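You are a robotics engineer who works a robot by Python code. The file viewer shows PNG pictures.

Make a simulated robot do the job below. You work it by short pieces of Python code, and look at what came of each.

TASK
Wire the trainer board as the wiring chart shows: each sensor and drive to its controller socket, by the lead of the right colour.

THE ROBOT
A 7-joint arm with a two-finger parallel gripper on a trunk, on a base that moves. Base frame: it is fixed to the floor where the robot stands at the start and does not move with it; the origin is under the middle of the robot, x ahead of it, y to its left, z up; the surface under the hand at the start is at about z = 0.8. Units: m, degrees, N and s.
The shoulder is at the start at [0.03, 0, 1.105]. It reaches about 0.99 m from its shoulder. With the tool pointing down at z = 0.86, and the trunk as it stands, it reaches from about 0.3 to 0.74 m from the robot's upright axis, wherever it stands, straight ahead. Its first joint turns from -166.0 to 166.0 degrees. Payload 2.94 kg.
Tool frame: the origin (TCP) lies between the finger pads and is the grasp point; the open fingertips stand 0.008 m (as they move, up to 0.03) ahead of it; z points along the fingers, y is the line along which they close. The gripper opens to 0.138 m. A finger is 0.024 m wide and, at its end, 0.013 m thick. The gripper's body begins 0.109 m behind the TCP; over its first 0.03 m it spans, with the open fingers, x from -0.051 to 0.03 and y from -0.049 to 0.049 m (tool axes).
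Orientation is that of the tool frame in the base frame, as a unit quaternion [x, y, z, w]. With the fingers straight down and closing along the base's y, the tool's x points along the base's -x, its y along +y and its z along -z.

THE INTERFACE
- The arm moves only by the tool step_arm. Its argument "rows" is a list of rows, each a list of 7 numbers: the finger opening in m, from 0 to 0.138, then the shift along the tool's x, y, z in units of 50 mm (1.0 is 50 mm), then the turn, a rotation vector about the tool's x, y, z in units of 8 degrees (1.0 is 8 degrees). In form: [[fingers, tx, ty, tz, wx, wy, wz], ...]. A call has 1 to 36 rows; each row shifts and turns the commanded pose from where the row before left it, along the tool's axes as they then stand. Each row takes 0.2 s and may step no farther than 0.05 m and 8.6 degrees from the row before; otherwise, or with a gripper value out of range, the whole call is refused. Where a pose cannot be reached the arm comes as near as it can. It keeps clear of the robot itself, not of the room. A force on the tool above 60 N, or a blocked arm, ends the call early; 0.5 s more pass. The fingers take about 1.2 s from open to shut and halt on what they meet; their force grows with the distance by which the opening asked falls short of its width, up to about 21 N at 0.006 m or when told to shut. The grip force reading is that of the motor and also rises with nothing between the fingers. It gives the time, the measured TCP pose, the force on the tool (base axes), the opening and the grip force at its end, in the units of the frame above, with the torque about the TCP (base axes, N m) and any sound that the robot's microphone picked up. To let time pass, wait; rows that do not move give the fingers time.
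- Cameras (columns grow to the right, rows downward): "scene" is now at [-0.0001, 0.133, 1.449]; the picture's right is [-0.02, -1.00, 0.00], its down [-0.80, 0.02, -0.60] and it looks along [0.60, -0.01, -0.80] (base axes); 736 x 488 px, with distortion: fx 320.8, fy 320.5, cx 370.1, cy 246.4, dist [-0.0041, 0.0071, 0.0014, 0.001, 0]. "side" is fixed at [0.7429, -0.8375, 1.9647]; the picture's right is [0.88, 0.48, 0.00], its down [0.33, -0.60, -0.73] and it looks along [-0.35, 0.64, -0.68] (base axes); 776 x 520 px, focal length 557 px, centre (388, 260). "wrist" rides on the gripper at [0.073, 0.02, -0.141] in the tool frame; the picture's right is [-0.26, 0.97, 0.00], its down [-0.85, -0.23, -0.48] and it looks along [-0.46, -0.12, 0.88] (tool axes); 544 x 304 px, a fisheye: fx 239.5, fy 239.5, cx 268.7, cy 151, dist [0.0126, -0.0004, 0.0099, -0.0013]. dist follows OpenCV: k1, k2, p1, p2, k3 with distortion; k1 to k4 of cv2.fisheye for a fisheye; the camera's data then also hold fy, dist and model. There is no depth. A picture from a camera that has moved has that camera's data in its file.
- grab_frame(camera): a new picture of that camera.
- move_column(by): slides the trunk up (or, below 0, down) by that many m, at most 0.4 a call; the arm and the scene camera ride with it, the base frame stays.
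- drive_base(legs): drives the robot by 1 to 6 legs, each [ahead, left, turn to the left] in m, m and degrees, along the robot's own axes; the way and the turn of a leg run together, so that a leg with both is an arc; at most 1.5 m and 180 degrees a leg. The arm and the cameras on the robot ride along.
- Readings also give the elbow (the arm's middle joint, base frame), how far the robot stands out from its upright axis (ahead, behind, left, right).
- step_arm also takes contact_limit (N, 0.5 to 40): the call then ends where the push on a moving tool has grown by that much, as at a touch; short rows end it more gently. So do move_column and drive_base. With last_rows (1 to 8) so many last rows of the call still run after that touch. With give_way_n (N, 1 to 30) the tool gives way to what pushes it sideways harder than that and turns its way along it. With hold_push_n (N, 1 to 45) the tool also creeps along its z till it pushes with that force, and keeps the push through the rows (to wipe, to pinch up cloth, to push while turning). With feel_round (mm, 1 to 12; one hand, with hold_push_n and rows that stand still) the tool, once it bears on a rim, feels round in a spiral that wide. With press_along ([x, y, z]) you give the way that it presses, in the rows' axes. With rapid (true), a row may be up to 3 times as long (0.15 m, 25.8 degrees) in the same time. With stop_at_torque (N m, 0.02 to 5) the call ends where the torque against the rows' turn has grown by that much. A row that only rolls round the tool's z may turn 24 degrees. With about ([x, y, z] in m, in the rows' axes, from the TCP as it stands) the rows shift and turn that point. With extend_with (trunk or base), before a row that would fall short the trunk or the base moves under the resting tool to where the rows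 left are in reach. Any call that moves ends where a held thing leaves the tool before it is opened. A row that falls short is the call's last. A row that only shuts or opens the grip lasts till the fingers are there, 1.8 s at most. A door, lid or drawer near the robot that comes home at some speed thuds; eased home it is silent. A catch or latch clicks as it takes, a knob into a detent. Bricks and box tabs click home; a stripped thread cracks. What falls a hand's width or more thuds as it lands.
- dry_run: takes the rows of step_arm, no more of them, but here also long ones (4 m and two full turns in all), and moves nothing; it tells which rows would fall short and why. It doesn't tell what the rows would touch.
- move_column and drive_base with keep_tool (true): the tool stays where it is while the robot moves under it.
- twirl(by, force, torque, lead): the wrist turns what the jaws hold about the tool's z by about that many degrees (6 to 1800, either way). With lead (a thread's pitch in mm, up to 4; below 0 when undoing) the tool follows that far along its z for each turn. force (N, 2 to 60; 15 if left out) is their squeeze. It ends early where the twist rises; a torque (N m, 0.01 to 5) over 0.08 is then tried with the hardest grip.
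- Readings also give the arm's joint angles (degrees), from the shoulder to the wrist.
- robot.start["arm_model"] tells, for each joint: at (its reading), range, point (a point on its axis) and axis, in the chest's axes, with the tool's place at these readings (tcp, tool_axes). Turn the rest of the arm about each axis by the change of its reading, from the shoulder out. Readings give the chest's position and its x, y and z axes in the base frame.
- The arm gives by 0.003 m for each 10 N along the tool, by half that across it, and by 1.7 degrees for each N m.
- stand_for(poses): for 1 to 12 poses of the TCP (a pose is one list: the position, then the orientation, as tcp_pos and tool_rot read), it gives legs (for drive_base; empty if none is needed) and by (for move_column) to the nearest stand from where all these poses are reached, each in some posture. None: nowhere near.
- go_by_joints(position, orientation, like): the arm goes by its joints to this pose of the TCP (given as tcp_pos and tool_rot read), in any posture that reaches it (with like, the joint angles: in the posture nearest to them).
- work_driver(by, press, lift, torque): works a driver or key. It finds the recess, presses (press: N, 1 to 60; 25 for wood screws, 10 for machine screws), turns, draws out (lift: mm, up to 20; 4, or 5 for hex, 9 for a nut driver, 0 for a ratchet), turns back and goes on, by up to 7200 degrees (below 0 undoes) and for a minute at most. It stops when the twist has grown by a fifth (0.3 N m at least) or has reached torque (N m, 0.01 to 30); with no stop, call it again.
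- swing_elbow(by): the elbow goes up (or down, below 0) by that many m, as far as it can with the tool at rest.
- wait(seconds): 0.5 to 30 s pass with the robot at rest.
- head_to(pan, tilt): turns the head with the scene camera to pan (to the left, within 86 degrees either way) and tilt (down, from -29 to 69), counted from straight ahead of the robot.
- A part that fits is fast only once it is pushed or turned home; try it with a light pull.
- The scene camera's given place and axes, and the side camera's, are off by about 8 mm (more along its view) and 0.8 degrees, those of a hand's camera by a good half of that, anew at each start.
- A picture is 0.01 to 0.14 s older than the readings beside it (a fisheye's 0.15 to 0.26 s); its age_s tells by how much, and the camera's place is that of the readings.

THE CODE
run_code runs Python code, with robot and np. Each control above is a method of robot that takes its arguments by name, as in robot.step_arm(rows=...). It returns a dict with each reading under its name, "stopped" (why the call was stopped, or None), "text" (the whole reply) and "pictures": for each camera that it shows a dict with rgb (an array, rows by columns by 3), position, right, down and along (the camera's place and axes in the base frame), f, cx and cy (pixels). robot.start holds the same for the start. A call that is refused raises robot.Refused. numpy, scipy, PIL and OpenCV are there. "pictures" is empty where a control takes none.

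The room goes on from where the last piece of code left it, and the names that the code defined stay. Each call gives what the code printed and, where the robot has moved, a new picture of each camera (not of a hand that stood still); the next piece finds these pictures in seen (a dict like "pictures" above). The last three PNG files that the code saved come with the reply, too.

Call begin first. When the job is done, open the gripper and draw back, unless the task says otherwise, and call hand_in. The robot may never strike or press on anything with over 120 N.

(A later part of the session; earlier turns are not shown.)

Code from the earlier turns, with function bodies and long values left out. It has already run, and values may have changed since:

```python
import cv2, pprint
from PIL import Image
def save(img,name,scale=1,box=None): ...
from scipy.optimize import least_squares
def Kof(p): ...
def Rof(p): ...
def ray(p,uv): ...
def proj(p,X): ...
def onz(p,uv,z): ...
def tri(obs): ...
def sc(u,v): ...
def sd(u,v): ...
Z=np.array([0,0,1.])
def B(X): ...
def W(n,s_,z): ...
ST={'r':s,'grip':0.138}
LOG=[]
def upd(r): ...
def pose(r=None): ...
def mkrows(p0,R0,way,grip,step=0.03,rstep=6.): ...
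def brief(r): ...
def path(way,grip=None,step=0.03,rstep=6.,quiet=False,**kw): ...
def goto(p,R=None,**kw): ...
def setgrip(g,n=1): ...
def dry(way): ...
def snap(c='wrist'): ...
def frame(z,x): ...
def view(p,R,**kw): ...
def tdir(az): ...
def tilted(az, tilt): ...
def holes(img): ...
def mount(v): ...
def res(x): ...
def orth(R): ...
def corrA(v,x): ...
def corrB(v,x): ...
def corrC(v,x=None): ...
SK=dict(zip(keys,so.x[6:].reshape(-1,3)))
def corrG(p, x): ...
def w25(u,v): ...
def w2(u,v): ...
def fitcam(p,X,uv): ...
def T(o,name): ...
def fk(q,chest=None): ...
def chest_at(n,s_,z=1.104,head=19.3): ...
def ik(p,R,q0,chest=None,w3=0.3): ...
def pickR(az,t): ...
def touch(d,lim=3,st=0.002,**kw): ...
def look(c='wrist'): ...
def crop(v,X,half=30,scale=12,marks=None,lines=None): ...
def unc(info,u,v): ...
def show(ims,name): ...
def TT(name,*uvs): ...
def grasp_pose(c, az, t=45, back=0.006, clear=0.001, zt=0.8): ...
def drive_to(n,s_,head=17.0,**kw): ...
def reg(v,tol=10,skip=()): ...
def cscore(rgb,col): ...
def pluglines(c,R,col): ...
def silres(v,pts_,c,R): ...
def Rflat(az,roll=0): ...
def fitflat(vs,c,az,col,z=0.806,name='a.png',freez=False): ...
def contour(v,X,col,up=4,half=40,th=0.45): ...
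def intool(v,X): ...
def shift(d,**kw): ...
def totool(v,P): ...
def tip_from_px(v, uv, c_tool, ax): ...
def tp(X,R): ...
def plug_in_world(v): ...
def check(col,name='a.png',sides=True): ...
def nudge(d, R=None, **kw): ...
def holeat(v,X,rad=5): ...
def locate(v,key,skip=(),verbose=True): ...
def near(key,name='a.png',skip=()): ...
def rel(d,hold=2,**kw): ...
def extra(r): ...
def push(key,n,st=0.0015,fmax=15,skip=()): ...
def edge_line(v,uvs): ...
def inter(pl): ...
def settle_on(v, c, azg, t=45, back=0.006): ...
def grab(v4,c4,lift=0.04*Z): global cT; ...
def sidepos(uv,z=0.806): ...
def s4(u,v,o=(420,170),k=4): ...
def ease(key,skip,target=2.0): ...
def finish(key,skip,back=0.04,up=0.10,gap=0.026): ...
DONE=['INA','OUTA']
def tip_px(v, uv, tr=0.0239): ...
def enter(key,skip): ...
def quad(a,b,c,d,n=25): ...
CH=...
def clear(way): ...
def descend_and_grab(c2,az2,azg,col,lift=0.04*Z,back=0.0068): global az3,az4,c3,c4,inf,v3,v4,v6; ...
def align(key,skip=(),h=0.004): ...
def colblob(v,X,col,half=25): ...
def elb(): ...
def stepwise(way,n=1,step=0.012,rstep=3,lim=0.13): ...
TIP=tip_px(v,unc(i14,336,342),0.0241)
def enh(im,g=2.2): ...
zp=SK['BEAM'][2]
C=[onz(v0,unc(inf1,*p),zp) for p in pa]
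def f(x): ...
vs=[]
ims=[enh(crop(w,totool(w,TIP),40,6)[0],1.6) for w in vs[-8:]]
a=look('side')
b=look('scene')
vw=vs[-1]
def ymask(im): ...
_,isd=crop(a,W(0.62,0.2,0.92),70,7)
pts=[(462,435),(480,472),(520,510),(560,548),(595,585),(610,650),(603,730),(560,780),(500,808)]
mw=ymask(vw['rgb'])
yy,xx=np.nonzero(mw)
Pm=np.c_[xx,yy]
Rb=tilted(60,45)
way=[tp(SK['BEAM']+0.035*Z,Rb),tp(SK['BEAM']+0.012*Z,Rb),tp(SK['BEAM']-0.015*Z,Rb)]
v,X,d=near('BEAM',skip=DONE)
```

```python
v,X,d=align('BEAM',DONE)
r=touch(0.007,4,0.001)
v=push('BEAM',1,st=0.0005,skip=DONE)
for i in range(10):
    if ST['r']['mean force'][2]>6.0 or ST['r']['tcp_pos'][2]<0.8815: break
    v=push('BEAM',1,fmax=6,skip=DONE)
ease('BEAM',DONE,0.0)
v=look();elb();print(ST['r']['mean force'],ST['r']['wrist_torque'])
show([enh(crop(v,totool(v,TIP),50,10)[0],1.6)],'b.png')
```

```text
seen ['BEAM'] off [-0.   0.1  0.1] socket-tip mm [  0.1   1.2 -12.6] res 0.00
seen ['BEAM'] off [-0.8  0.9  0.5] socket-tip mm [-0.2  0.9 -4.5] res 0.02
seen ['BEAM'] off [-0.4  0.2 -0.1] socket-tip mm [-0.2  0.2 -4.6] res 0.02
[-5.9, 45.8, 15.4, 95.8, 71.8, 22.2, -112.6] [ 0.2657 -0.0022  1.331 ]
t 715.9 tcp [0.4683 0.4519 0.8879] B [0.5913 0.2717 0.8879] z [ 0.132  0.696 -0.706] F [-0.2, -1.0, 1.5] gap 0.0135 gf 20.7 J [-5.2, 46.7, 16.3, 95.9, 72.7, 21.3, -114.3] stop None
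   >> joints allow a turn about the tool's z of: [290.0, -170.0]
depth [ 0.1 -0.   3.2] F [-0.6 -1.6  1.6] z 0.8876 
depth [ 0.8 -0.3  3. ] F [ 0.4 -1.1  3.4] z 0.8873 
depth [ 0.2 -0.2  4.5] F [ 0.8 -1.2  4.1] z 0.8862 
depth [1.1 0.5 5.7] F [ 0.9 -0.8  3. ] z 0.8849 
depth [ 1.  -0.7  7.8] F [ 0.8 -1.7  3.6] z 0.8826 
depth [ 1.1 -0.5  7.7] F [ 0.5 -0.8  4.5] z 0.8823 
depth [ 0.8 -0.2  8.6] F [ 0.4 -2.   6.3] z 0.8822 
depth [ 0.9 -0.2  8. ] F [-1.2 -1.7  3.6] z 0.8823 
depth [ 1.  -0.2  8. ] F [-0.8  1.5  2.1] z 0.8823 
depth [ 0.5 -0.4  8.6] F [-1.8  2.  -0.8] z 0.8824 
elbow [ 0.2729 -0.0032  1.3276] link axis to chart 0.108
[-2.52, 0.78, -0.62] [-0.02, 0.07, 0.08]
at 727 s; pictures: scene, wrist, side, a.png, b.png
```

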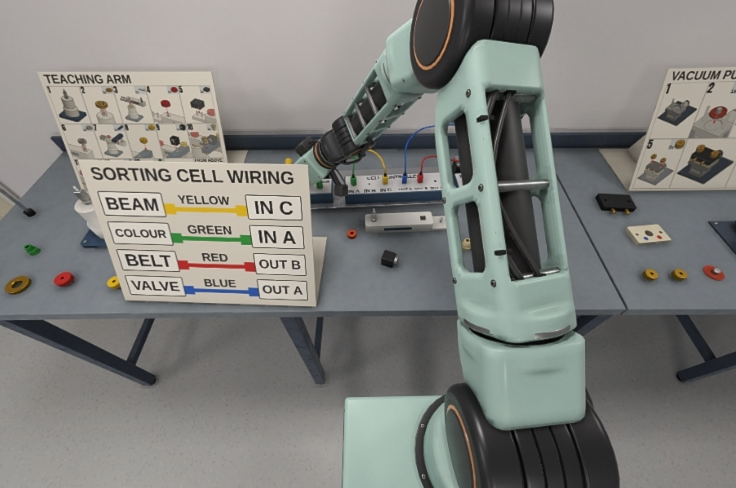

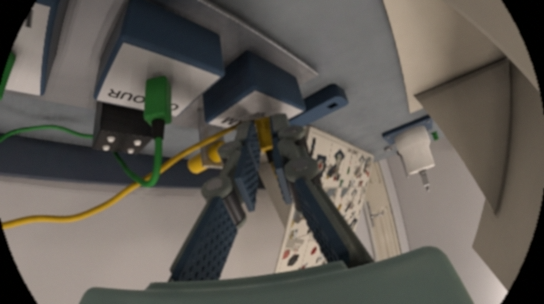

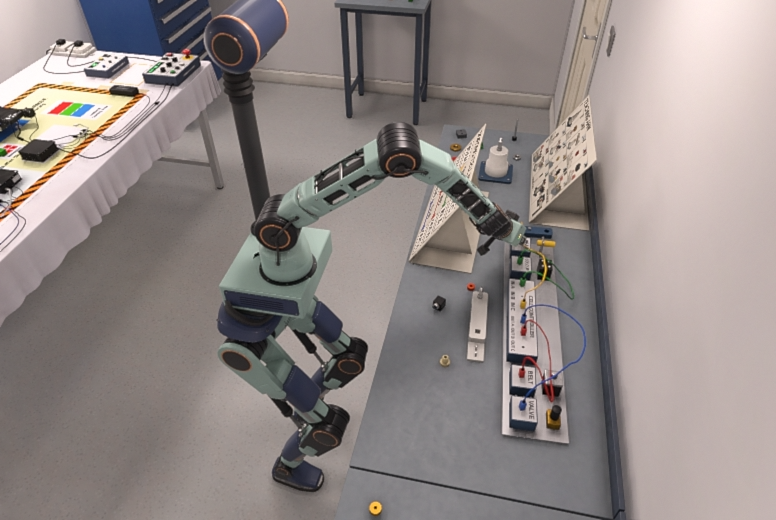

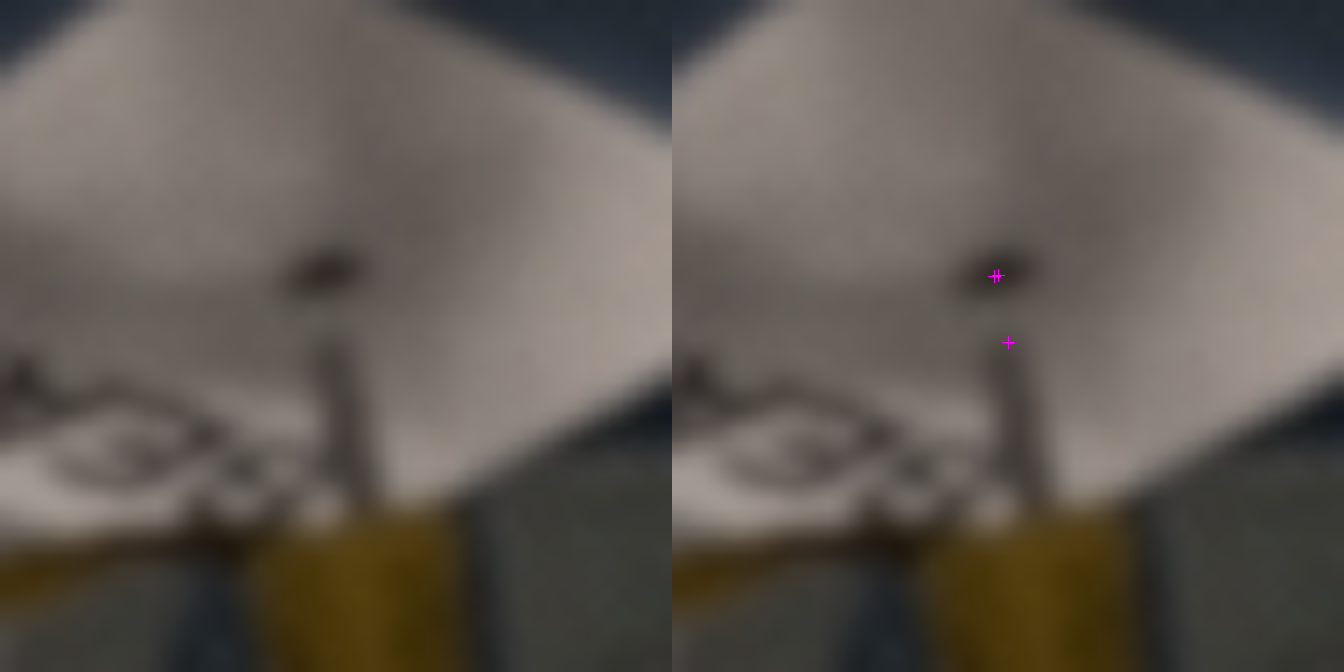

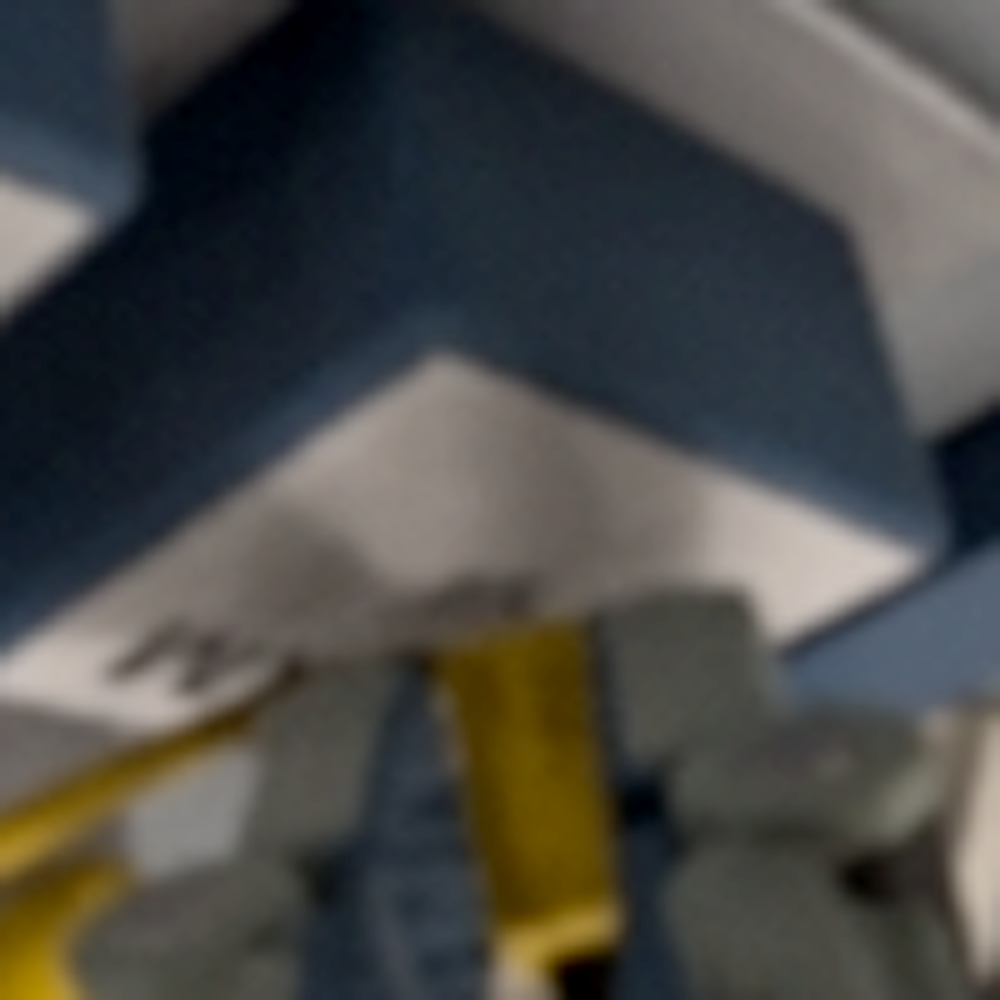

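```python
vs=[]
for i in range(16):
    v=push('BEAM',1,fmax=14,skip=DONE);vs.append(v)
    if ST['r']['mean force'][2]>14: break
elb();print(ST['r']['wrist_torque'])
ims=[enh(crop(w,totool(w,TIP),45,5)[0],1.6) for w in vs[::-1][::2][::-1][-8:]]
while len(ims)%4: ims.append(ims[-1]*0)
Image.fromarray(np.vstack([np.hstack(ims[i:i+4]) for i in range(0,len(ims),4)])).save('a.png')
```

```text
depth [1.1 0.3 7.9] F [-0.8  1.4 -0.1] z 0.8823 
depth [ 0.9 -0.1  8.4] F [-1.   0.   3.4] z 0.8823 
depth [ 0.9 -0.1  8.4] F [-1.  -0.2  5. ] z 0.8822 
depth [ 1.  -0.1  8.9] F [-1.1 -0.7  7.8] z 0.8819 
depth [ 1.3 -0.4  9.9] F [-1.4 -0.7  9. ] z 0.88 
depth [ 1.4 -0.2  9.2] F [-1.8 -0.9 10.8] z 0.8821 
depth [ 0.9 -0.  10.3] F [-1.9 -0.3 11. ] z 0.8801 
depth [ 0.9  0.2 10.5] F [-2.  -0.5 12.7] z 0.8797 
depth [ 0.5  0.3 12.2] F [-1.1 -1.2 13.8] z 0.8783 
depth [ 0.4 -0.1 11.7] F [-1.5 -0.2 15.2] z 0.8778 
elbow [ 0.2792 -0.0173  1.3176] link axis to chart 0.108
[0.38, -0.03, 0.08]
at 737 s; pictures: scene, wrist, side, a.png
```

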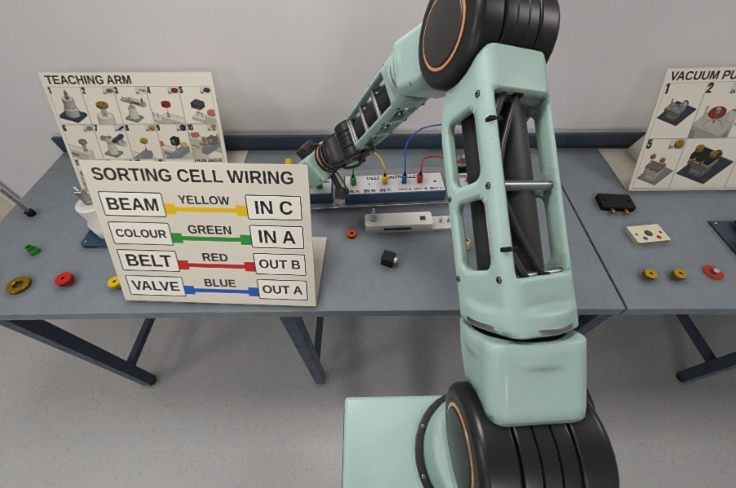

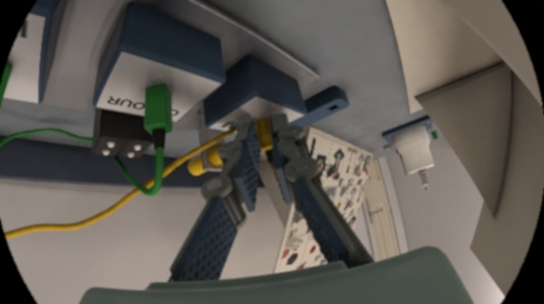

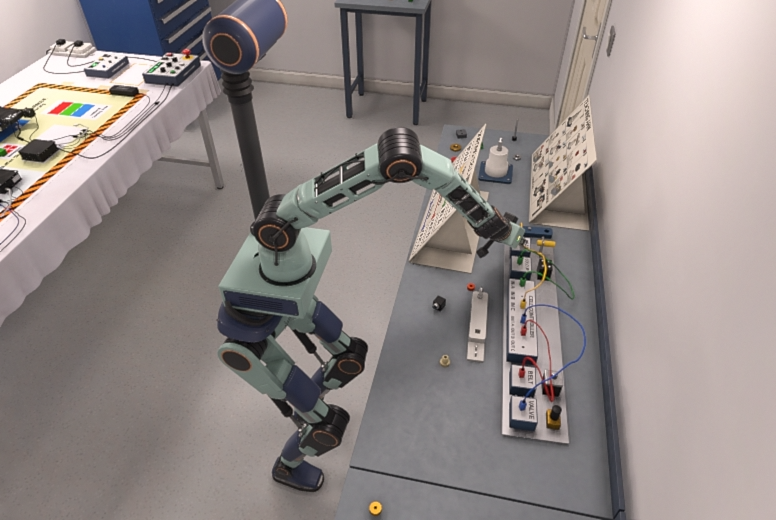

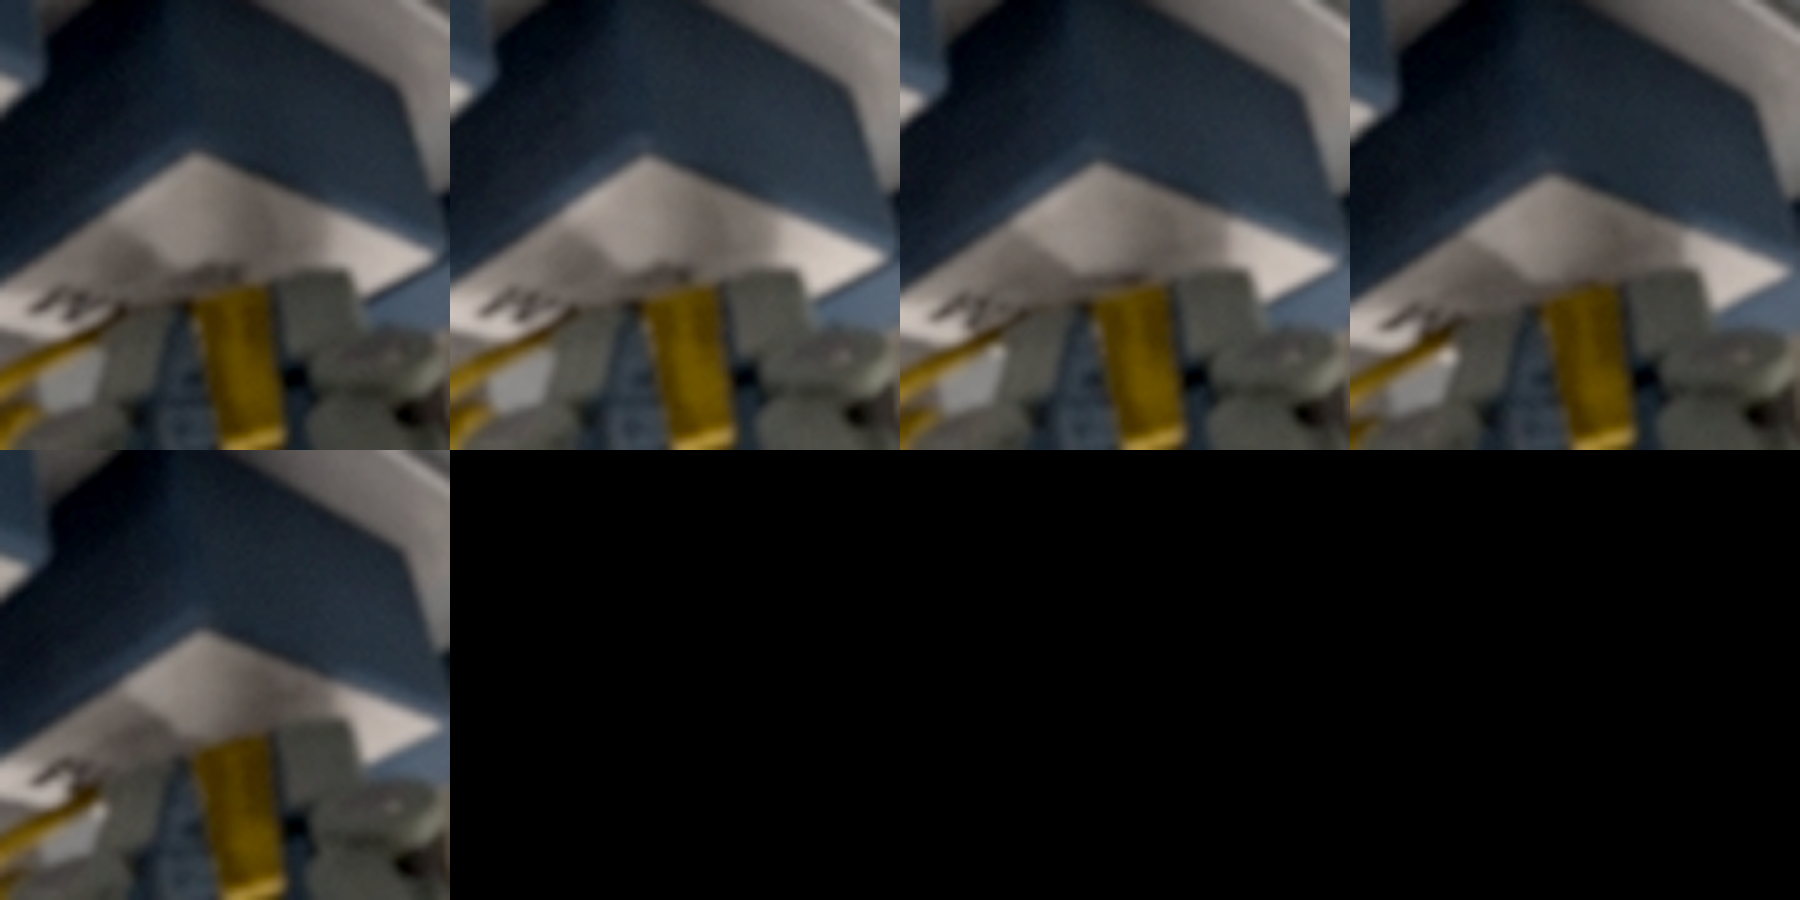

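```python
ease('BEAM',DONE,0.0)
pG,RG=pose();vG=look();print(B(pG),ST['r']['mean force'])
setgrip(0.02)
va=look()
p,R=pose()
r=goto(p-0.012*R[:,2]+0.004*Z,R,step=0.004);vb=look()
r=goto(p-0.03*R[:,2]+0.012*Z,R,step=0.005);vc=look();elb()
setgrip(0.04);vd=look()
show([enh(crop(w,SK['BEAM']+0.012*Z,40,6)[0],1.6) for w in (va,vb,vc,vd)],'a.png')
show([enh(crop(vd,SK['BEAM']+0.012*Z,50,10)[0],1.4)],'b.png')
```

```text
depth [ 0.5 -0.5 12.3] F [ 0.4  1.  11. ] z 0.8778 
depth [ 0.8  0.  12.2] F [0.9 0.7 6.4] z 0.878 
depth [ 0.3 -0.1 12.3] F [1.9 2.5 1.4] z 0.878 
depth [ 0.3 -0.1 12.3] F [1.9 0.8 1.6] z 0.8781 
depth [ 1.2  0.  12.1] F [0.9 0.2 0.4] z 0.8782 
[0.5916 0.2713 0.8782] [0.27, 0.05, 0.12]
t 742.8 tcp [0.4676 0.4512 0.8794] B [0.5904 0.2713 0.8794] z [ 0.135  0.696 -0.706] F [-0.4, 0.3, -0.9] gap 0.0196 gf 0.0 J [-3.8, 47.9, 18.1, 96.2, 74.1, 20.0, -117.1] stop None
   >> mean force: [0.45, 0.03, -0.26] | joints allow a turn about the tool's z of: [290.0, -170.0]
t 746.5 tcp [0.4658 0.4439 0.8906] B [0.5863 0.265  0.8906] z [ 0.138  0.695 -0.706] F [0.2, 0.8, -0.5] gap 0.0196 gf 0.0 J [-3.3, 45.8, 17.7, 97.7, 73.3, 21.0, -116.0] stop None
   >> joints allow a turn about the tool's z of: [290.0, -170.0]
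t 748.6 tcp [0.4641 0.4294 0.9136] B [0.5799 0.2519 0.9136] z [ 0.136  0.694 -0.707] F [-0.2, 0.1, -0.1] gap 0.0196 gf 0.1 J [-2.7, 42.0, 16.6, 99.8, 71.2, 23.0, -113.2] stop None
   >> joints allow a turn about the tool's z of: [290.0, -170.0]
elbow [ 0.2512 -0.0193  1.3504] link axis to chart 0.124
t 749.6 tcp [0.4641 0.4295 0.9136] B [0.58   0.252  0.9136] z [ 0.131  0.696 -0.706] F [-0.2, 0.2, 0.4] gap 0.0405 gf 0.4 J [-2.8, 42.1, 16.6, 99.8, 71.2, 23.0, -113.2] stop None
   >> mean force: [0.07, 0.13, 0.26] | joints allow a turn about the tool's z of: [290.0, -170.0]
at 750 s; pictures: scene, wrist, side, a.png, b.png
```

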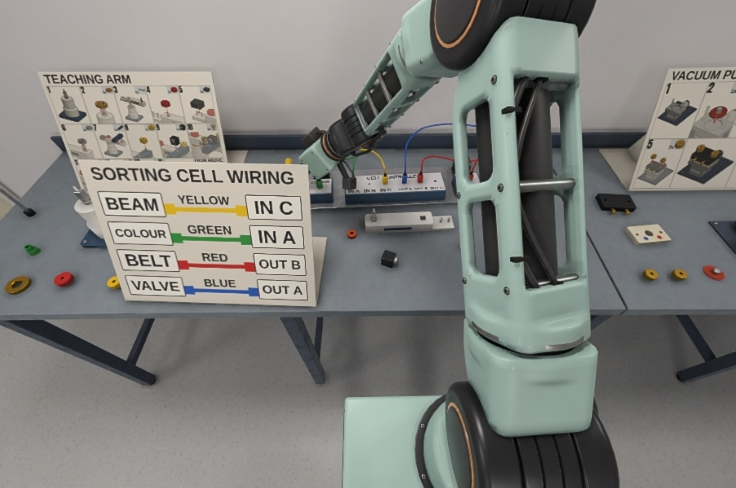

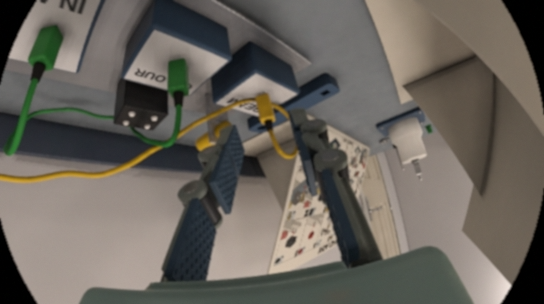

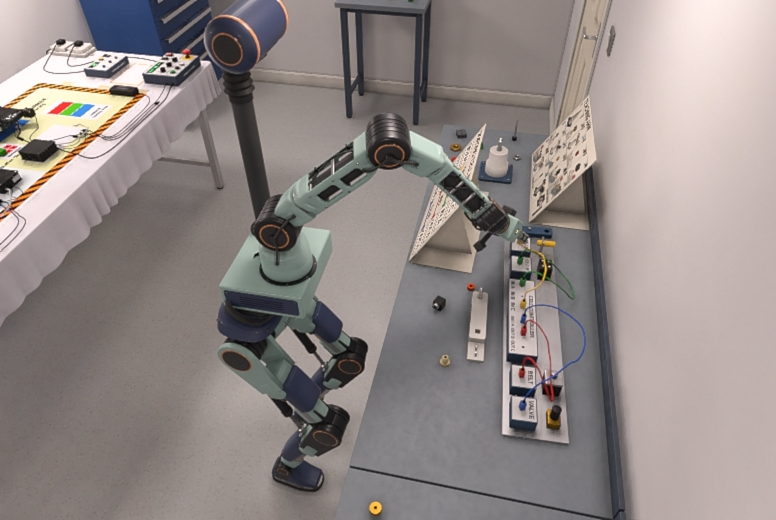

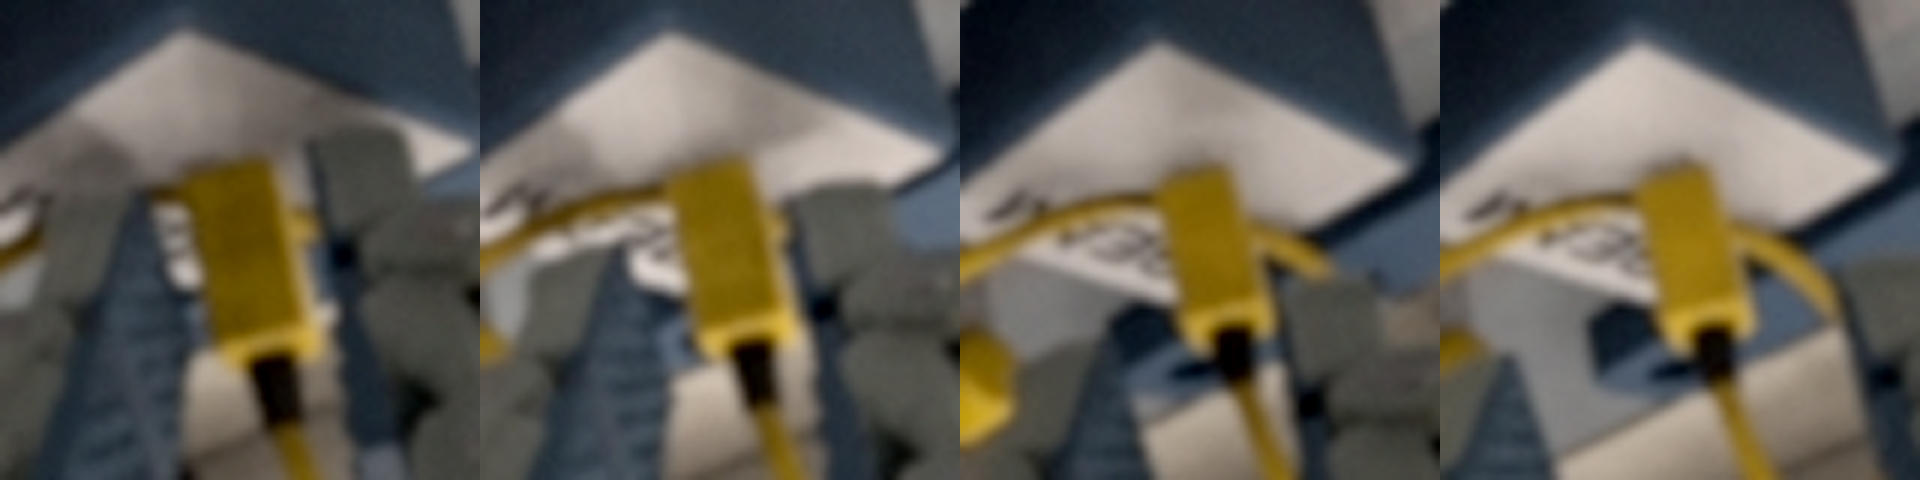

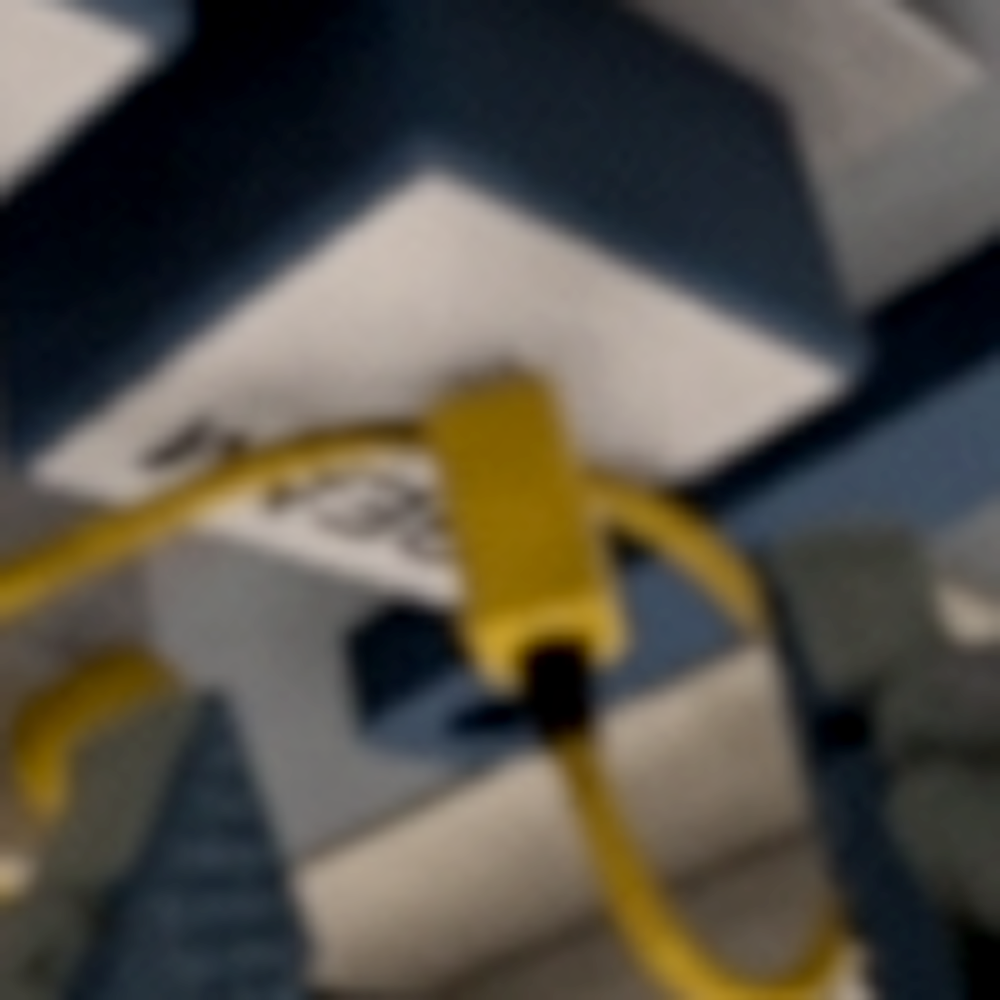

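```python
_,idd=crop(vd,SK['BEAM']+0.012*Z,50,10)
pb=[(432,172),(28,470),(850,380)]
def regc(v,info,pb):
    def f(x): return np.concatenate([proj(v,c+x)-unc(info,*p) for c,p in zip(C,pb)]+[x/0.003])
    so=least_squares(f,np.zeros(3),x_scale=1e-3);print('off',B(so.x)*1000,so.fun.round(2));return so.x
ox=regc(vd,idd,pb)
for p in [(200,505),(260,467),(320,442),(380,433),(425,437),(595,492),(650,515),(700,550)]:
    uv=unc(idd,*p)
    print(p,[(B(onz(vd,uv,zp+ox[2]+h_)-ox-SK['BEAM'])*1000).round(0) for h_ in (0.002,0.005,0.008)])
def boxl(gap,az=60):
    Rp=frame(-Z,tdir(az)) if False else None
    h=tdir(az);y=tdir(az+90);o=SK['BEAM']+ox+gap*Z;L=[]
    c=[o+a_*0.006*h+b_*0.007*y for a_,b_ in ((1,1),(1,-1),(-1,-1),(-1,1))]
    for i in range(4):
        L+=[(c[i],c[(i+1)%4]),(c[i]+0.026*Z,c[(i+1)%4]+0.026*Z),(c[i],c[i]+0.026*Z)]
    return L
show([enh(crop(vd,SK['BEAM']+0.012*Z,25,14,lines=boxl(g))[0],1.3) for g in (0,0.002)],'a.png')
way=[(W(0.575,0.235,0.95),tilted(62,38)),(W(0.585,0.235,0.96),tilted(70,20))]
clear(way);dry(way)
```

```text
off [-0.3058  1.3684  0.1452] [ 0.11  0.09 -0.34  0.24  0.1  -0.39 -0.25  0.4   0.05]
(200, 505) [array([ 27., -14.,   2.]), array([ 23., -18.,   5.]), array([ 20., -22.,   8.])]
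(260, 467) [array([ 19., -14.,   2.]), array([ 15., -18.,   5.]), array([ 12., -22.,   8.])]
(320, 442) [array([ 13., -12.,   2.]), array([  9., -16.,   5.]), array([  6., -20.,   8.])]
(380, 433) [array([ 8., -8.,  2.]), array([  5., -12.,   5.]), array([  2., -16.,   8.])]
(425, 437) [array([ 7., -3.,  2.]), array([ 3., -7.,  5.]), array([  0., -12.,   8.])]
(595, 492) [array([ 5., 21.,  2.]), array([ 2., 16.,  5.]), array([-1., 11.,  8.])]
(650, 515) [array([ 6., 30.,  2.]), array([ 2., 25.,  5.]), array([-1., 20.,  8.])]
(700, 550) [array([ 8., 42.,  2.]), array([ 5., 37.,  5.]), array([ 1., 31.,  8.])]
chart 0.051 wall 0.263
chart 0.059 wall 0.235
every row is in reach
at 750 s; pictures: scene, wrist, side, a.png
```

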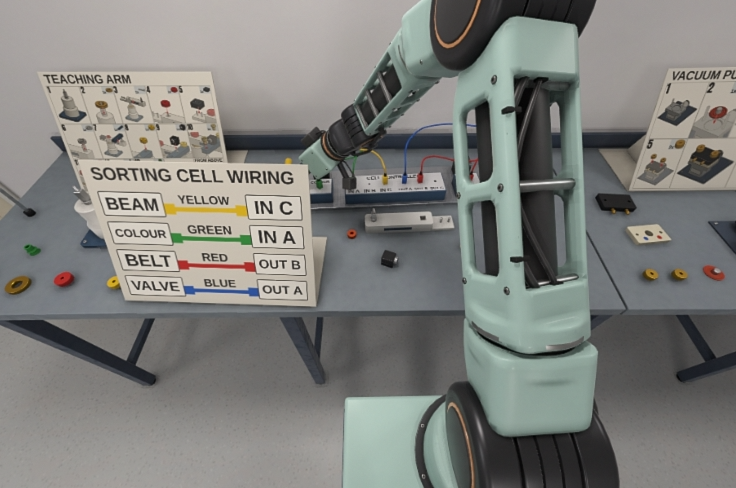

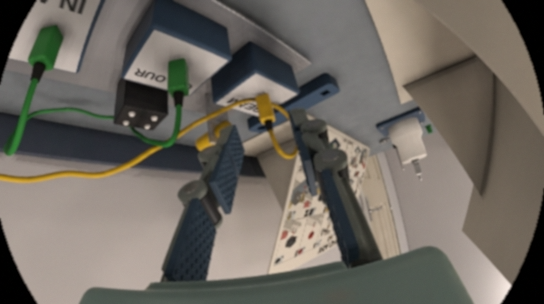

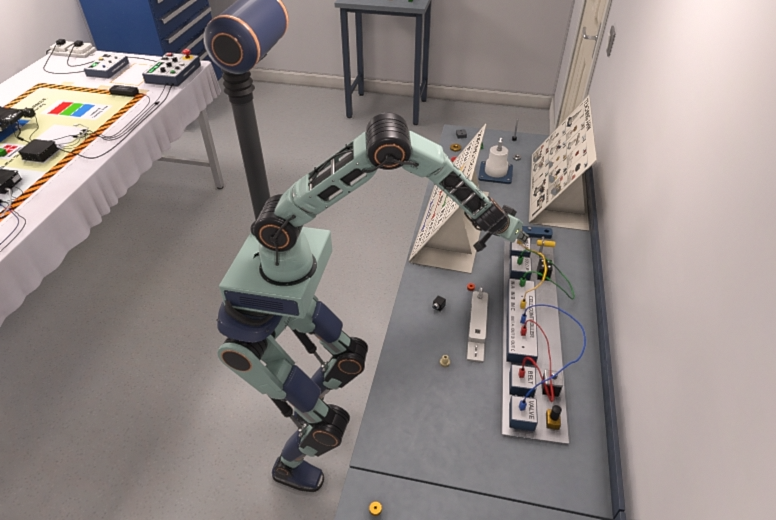

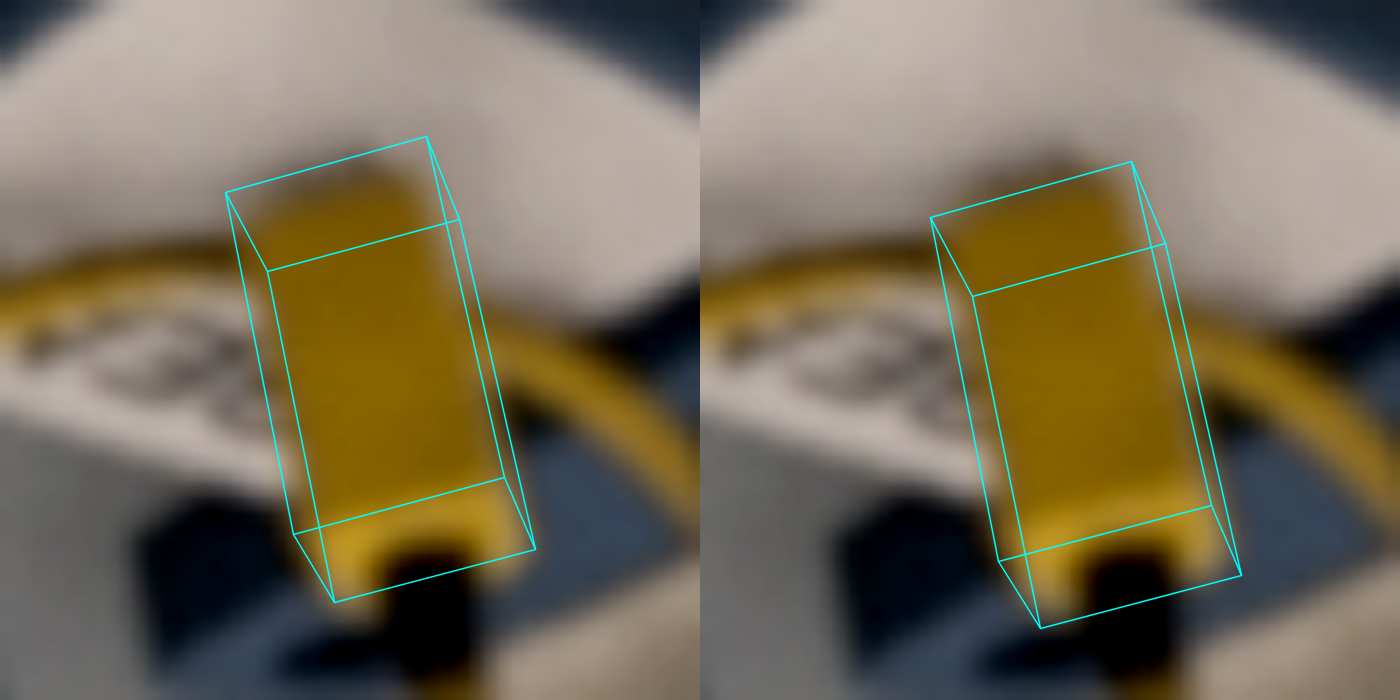

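```python
setgrip(0.022)
way=[(W(0.57,0.225,0.96),tilted(62,42)),(W(0.57,0.20,1.02),tilted(62,25)),(W(0.56,0.16,1.06),tilted(45,5)),(W(0.55,0.13,1.08),tilted(10,0))]
clear(way);dry(way)
ok=stepwise(way,step=0.012,rstep=3,lim=0.12)
a=look('side');show([crop(a,SK['BEAM']+0.02*Z,40,14)[0]],'a.png')
```

```text
t 750.7 tcp [0.4641 0.4295 0.9136] B [0.58   0.252  0.9136] z [ 0.131  0.696 -0.706] F [-0.1, 0.0, 0.5] gap 0.0224 gf 0.6 J [-2.8, 42.1, 16.6, 99.8, 71.2, 23.0, -113.2] stop None
   >> mean force: [-0.09, 0.17, 0.25] | joints allow a turn about the tool's z of: [290.0, -170.0]
chart 0.051 wall 0.266
chart 0.058 wall 0.256
chart 0.079 wall 0.250
chart 0.103 wall 0.245
every row is in reach
t 752.2 tcp [0.462  0.4015 0.9599] B [0.5687 0.2262 0.9599] z [ 0.105  0.656 -0.747] F [-1.0, 0.5, 0.6] gap 0.0217 gf 0.1 J [-6.5, 34.6, 8.7, 99.8, 58.7, 31.2, -99.2] stop None
   >> joints allow a turn about the tool's z of: [280.0, -170.0]
elbow [ 0.2188 -0.0053  1.3837] link axis to chart 0.169
t 754.0 tcp [0.4734 0.3769 1.0213] B [0.5714 0.1993 1.0213] z [ 0.064  0.424 -0.903] F [0.1, 0.0, -0.4] gap 0.0217 gf 0.1 J [-21.3, 31.8, -8.4, 85.2, 31.0, 50.3, -66.3] stop None
   >> joints allow a turn about the tool's z of: [260.0, -160.0]
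elbow [0.1951 0.0371 1.3929] link axis to chart 0.242
t 756.3 tcp [0.4746 0.3355 1.0587] B [0.5588 0.1598 1.0587] z [ 0.038  0.074 -0.997] F [0.4, 0.3, 0.8] gap 0.0217 gf 0.0 J [-31.4, 36.2, -20.1, 68.8, 14.7, 72.9, -35.7] stop None
   >> joints allow a turn about the tool's z of: [230.0, -150.0]
elbow [0.2001 0.0761 1.3757] link axis to chart 0.288
t 759.2 tcp [0.4763 0.3045 1.0803] B [0.5502 0.13   1.0803] z [ 0.002 -0.001 -1.   ] F [0.3, 0.4, 0.9] gap 0.0217 gf 0.0 J [-34.2, 37.8, -29.2, 64.7, 17.5, 81.6, -4.4] stop None
   >> joints allow a turn about the tool's z of: [190.0, -180.0]
elbow [0.2027 0.0863 1.3692] link axis to chart 0.306
at 760 s; pictures: scene, wrist, side, a.png
```

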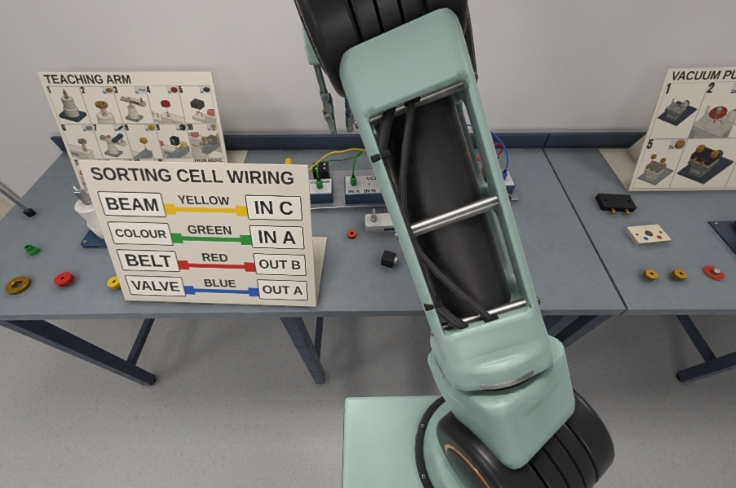

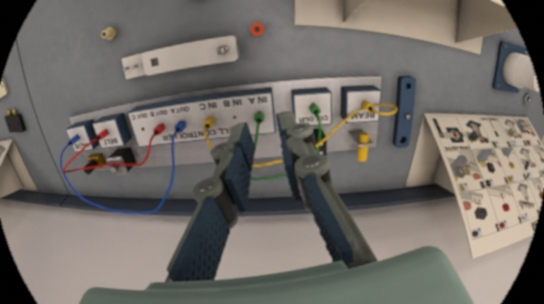

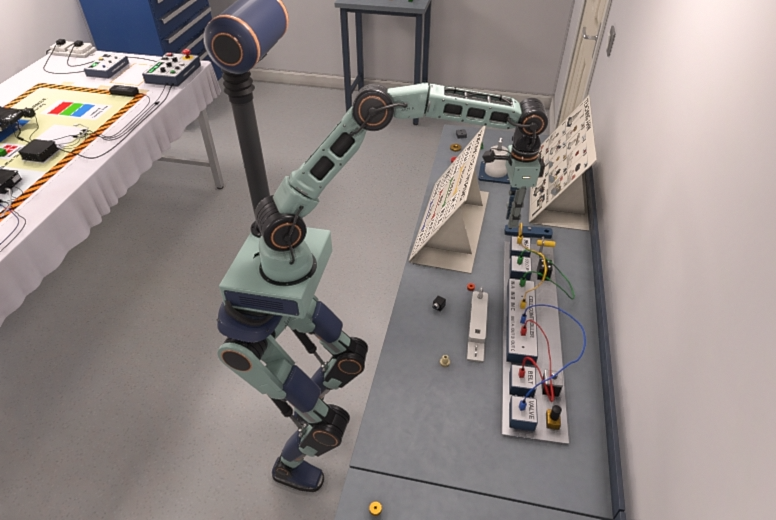

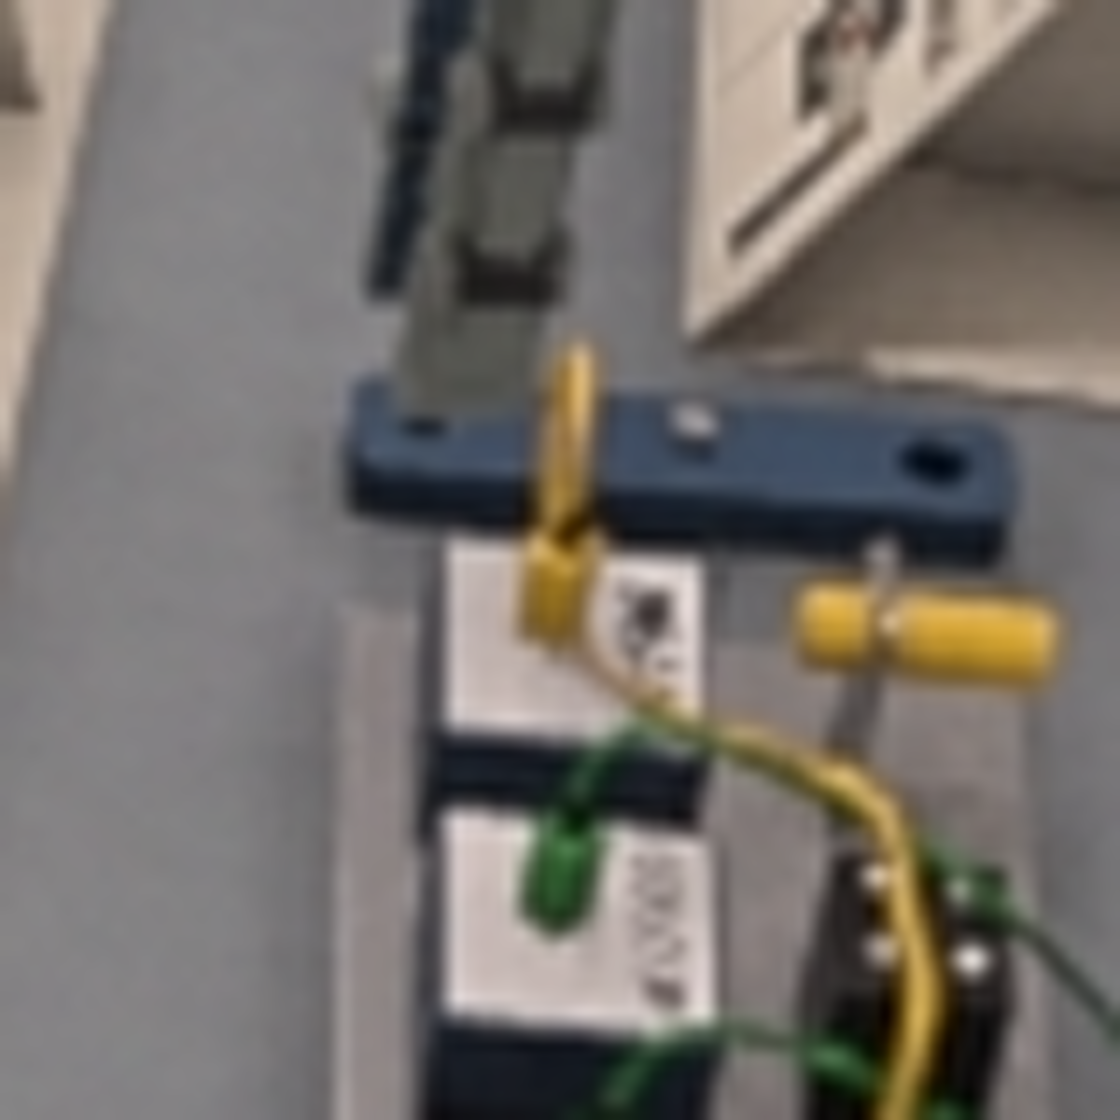

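```python
v=look();show([crop(v,SK['BEAM']+0.02*Z,40,12)[0]],'a.png')
r=drive_to(0.075,-0.045,keep_tool=True);elb()
U=tdir(-30);Rv=tilted(-30,0);S0=SK['BEAM']
way=[(W(0.55,0.2,1.06),tilted(-10,0)),(S0-0.05*U+0.18*Z,Rv),(S0-0.05*U+0.10*Z,Rv),(S0-0.05*U+0.031*Z,Rv),(S0+0.031*Z,Rv)]
clear(way);dry(way)
q=np.array(ST['r']['joint angles'],float)
for w in way:
    q,e=ik(w[0],w[1],q);P=fk(q)[2]
    seg=np.vstack([np.linspace(P[1],P[3],12),np.linspace(P[3],P[5],12)])
    print(q.round(0),round(e,1),B(P[3]),B(P[5]),min(np.linalg.norm(CH-x,axis=1).min() for x in seg).round(3))
```

```text
t 763.2 tcp [0.4758 0.3063 1.0801] B [0.5503 0.1318 1.0801] z [ 0.002 -0.001 -1.   ] F [-1.3, -0.6, 0.3] gap 0.0217 gf 0.0 J [-47.0, 18.8, -29.5, 93.0, 9.6, 70.7, 3.5] stop None
base [ 0.0811 -0.0421  0.    ] 17.3 [0.521, 0.283, 0.283, 0.283]
elbow [0.2186 0.0461 1.4361] link axis to chart 0.320
chart 0.089 wall 0.245
chart 0.088 wall 0.244
chart 0.040 wall 0.244
chart 0.028 wall 0.244
chart 0.036 wall 0.199
every row is in reach
[-33.  22.  -3.  89.   1.  69.  38.] 0.0 [0.2508 0.0401 1.4248] [0.55   0.1999 1.332 ] 0.295
[-41.  36.  -0.  73.   0.  71.  68.] 0.0 [0.2923 0.105  1.3762] [0.5609 0.3176 1.2971] 0.262
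[-41.  40.  -0.  79.   0.  61.  68.] 0.0 [0.3085 0.1169 1.3572] [0.5609 0.3176 1.2171] 0.195
[-40.  46.  -0.  81.   0.  53.  69.] 0.0 [0.3263 0.1309 1.3318] [0.5609 0.3176 1.1481] 0.143
[-36.  49.  -0.  76.   0.  56.  64.] 0.0 [0.3487 0.1198 1.3168] [0.6042 0.2926 1.1481] 0.166
at 763 s; pictures: scene, wrist, side, a.png
```

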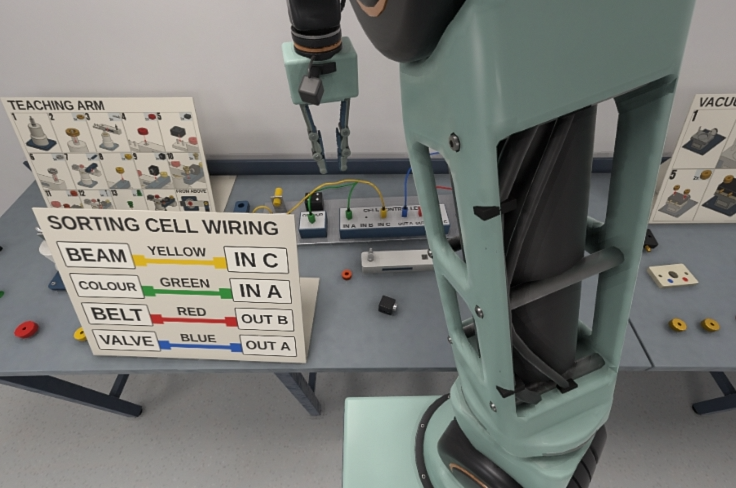

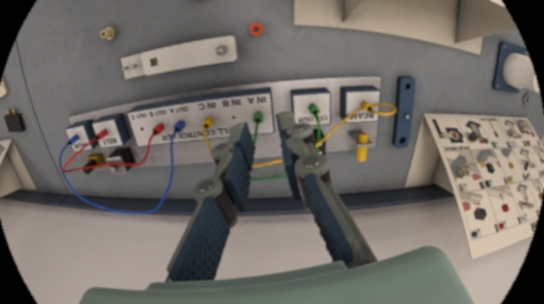

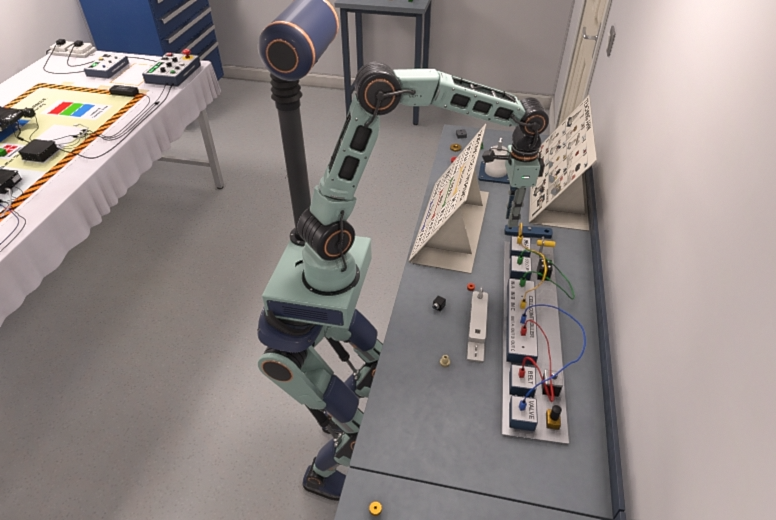

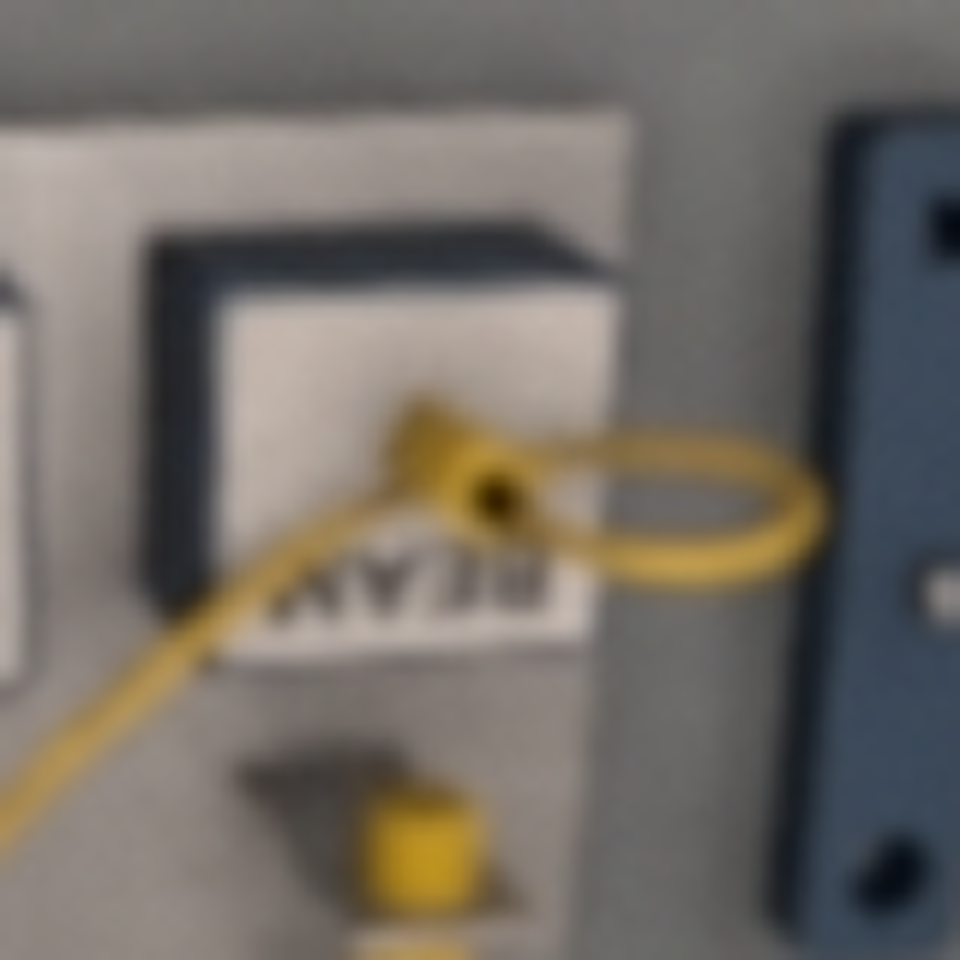

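```python
way=[(W(0.56,0.2,1.06),tilted(-10,0)),(S0-0.03*U+0.18*Z,Rv),(S0-0.04*U+0.125*Z,Rv)]
clear(way)
ok=stepwise(way,step=0.01,rstep=3,lim=0.13)
v=look();im,i0=crop(v,S0+0.02*Z,60,8);print(i0)
show([im,crop(v,S0+0.02*Z,60,8,marks=C+[S0])[0]],'a.png')
```

```text
chart 0.099 wall 0.238
chart 0.099 wall 0.226
chart 0.063 wall 0.226
t 765.3 tcp [0.4603 0.3748 1.0607] B [0.5583 0.2016 1.0607] z [-0.004 -0.    -1.   ] F [0.1, -0.6, 0.4] gap 0.0217 gf 0.1 J [-51.8, 26.1, -29.9, 86.5, 13.7, 71.0, 27.9] stop None
   >> joints allow a turn about the tool's z of: [180.0, -220.0]
elbow [0.2384 0.0851 1.4138] link axis to chart 0.296
t 768.2 tcp [0.4458 0.4811 1.0248] B [0.5798 0.3067 1.0248] z [ 0.002 -0.    -1.   ] F [0.3, -1.3, 0.5] gap 0.0217 gf 0.1 J [-55.7, 40.3, -29.7, 70.1, 19.3, 74.3, 54.9] stop None
   >> joints allow a turn about the tool's z of: [130.0, -250.0]
elbow [0.2689 0.152  1.3623] link axis to chart 0.260
t 769.7 tcp [0.4333 0.4826 0.9692] B [0.5685 0.3123 0.9692] z [ 0.002  0.002 -1.   ] F [0.2, 0.3, 0.0] gap 0.0217 gf 0.2 J [-57.9, 42.4, -30.0, 76.7, 21.5, 66.4, 53.9] stop None
   >> joints allow a turn about the tool's z of: [140.0, -270.0]
elbow [0.2683 0.1654 1.3514] link axis to chart 0.214
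(217, 75, 8)
at 770 s; pictures: scene, wrist, side, a.png
```

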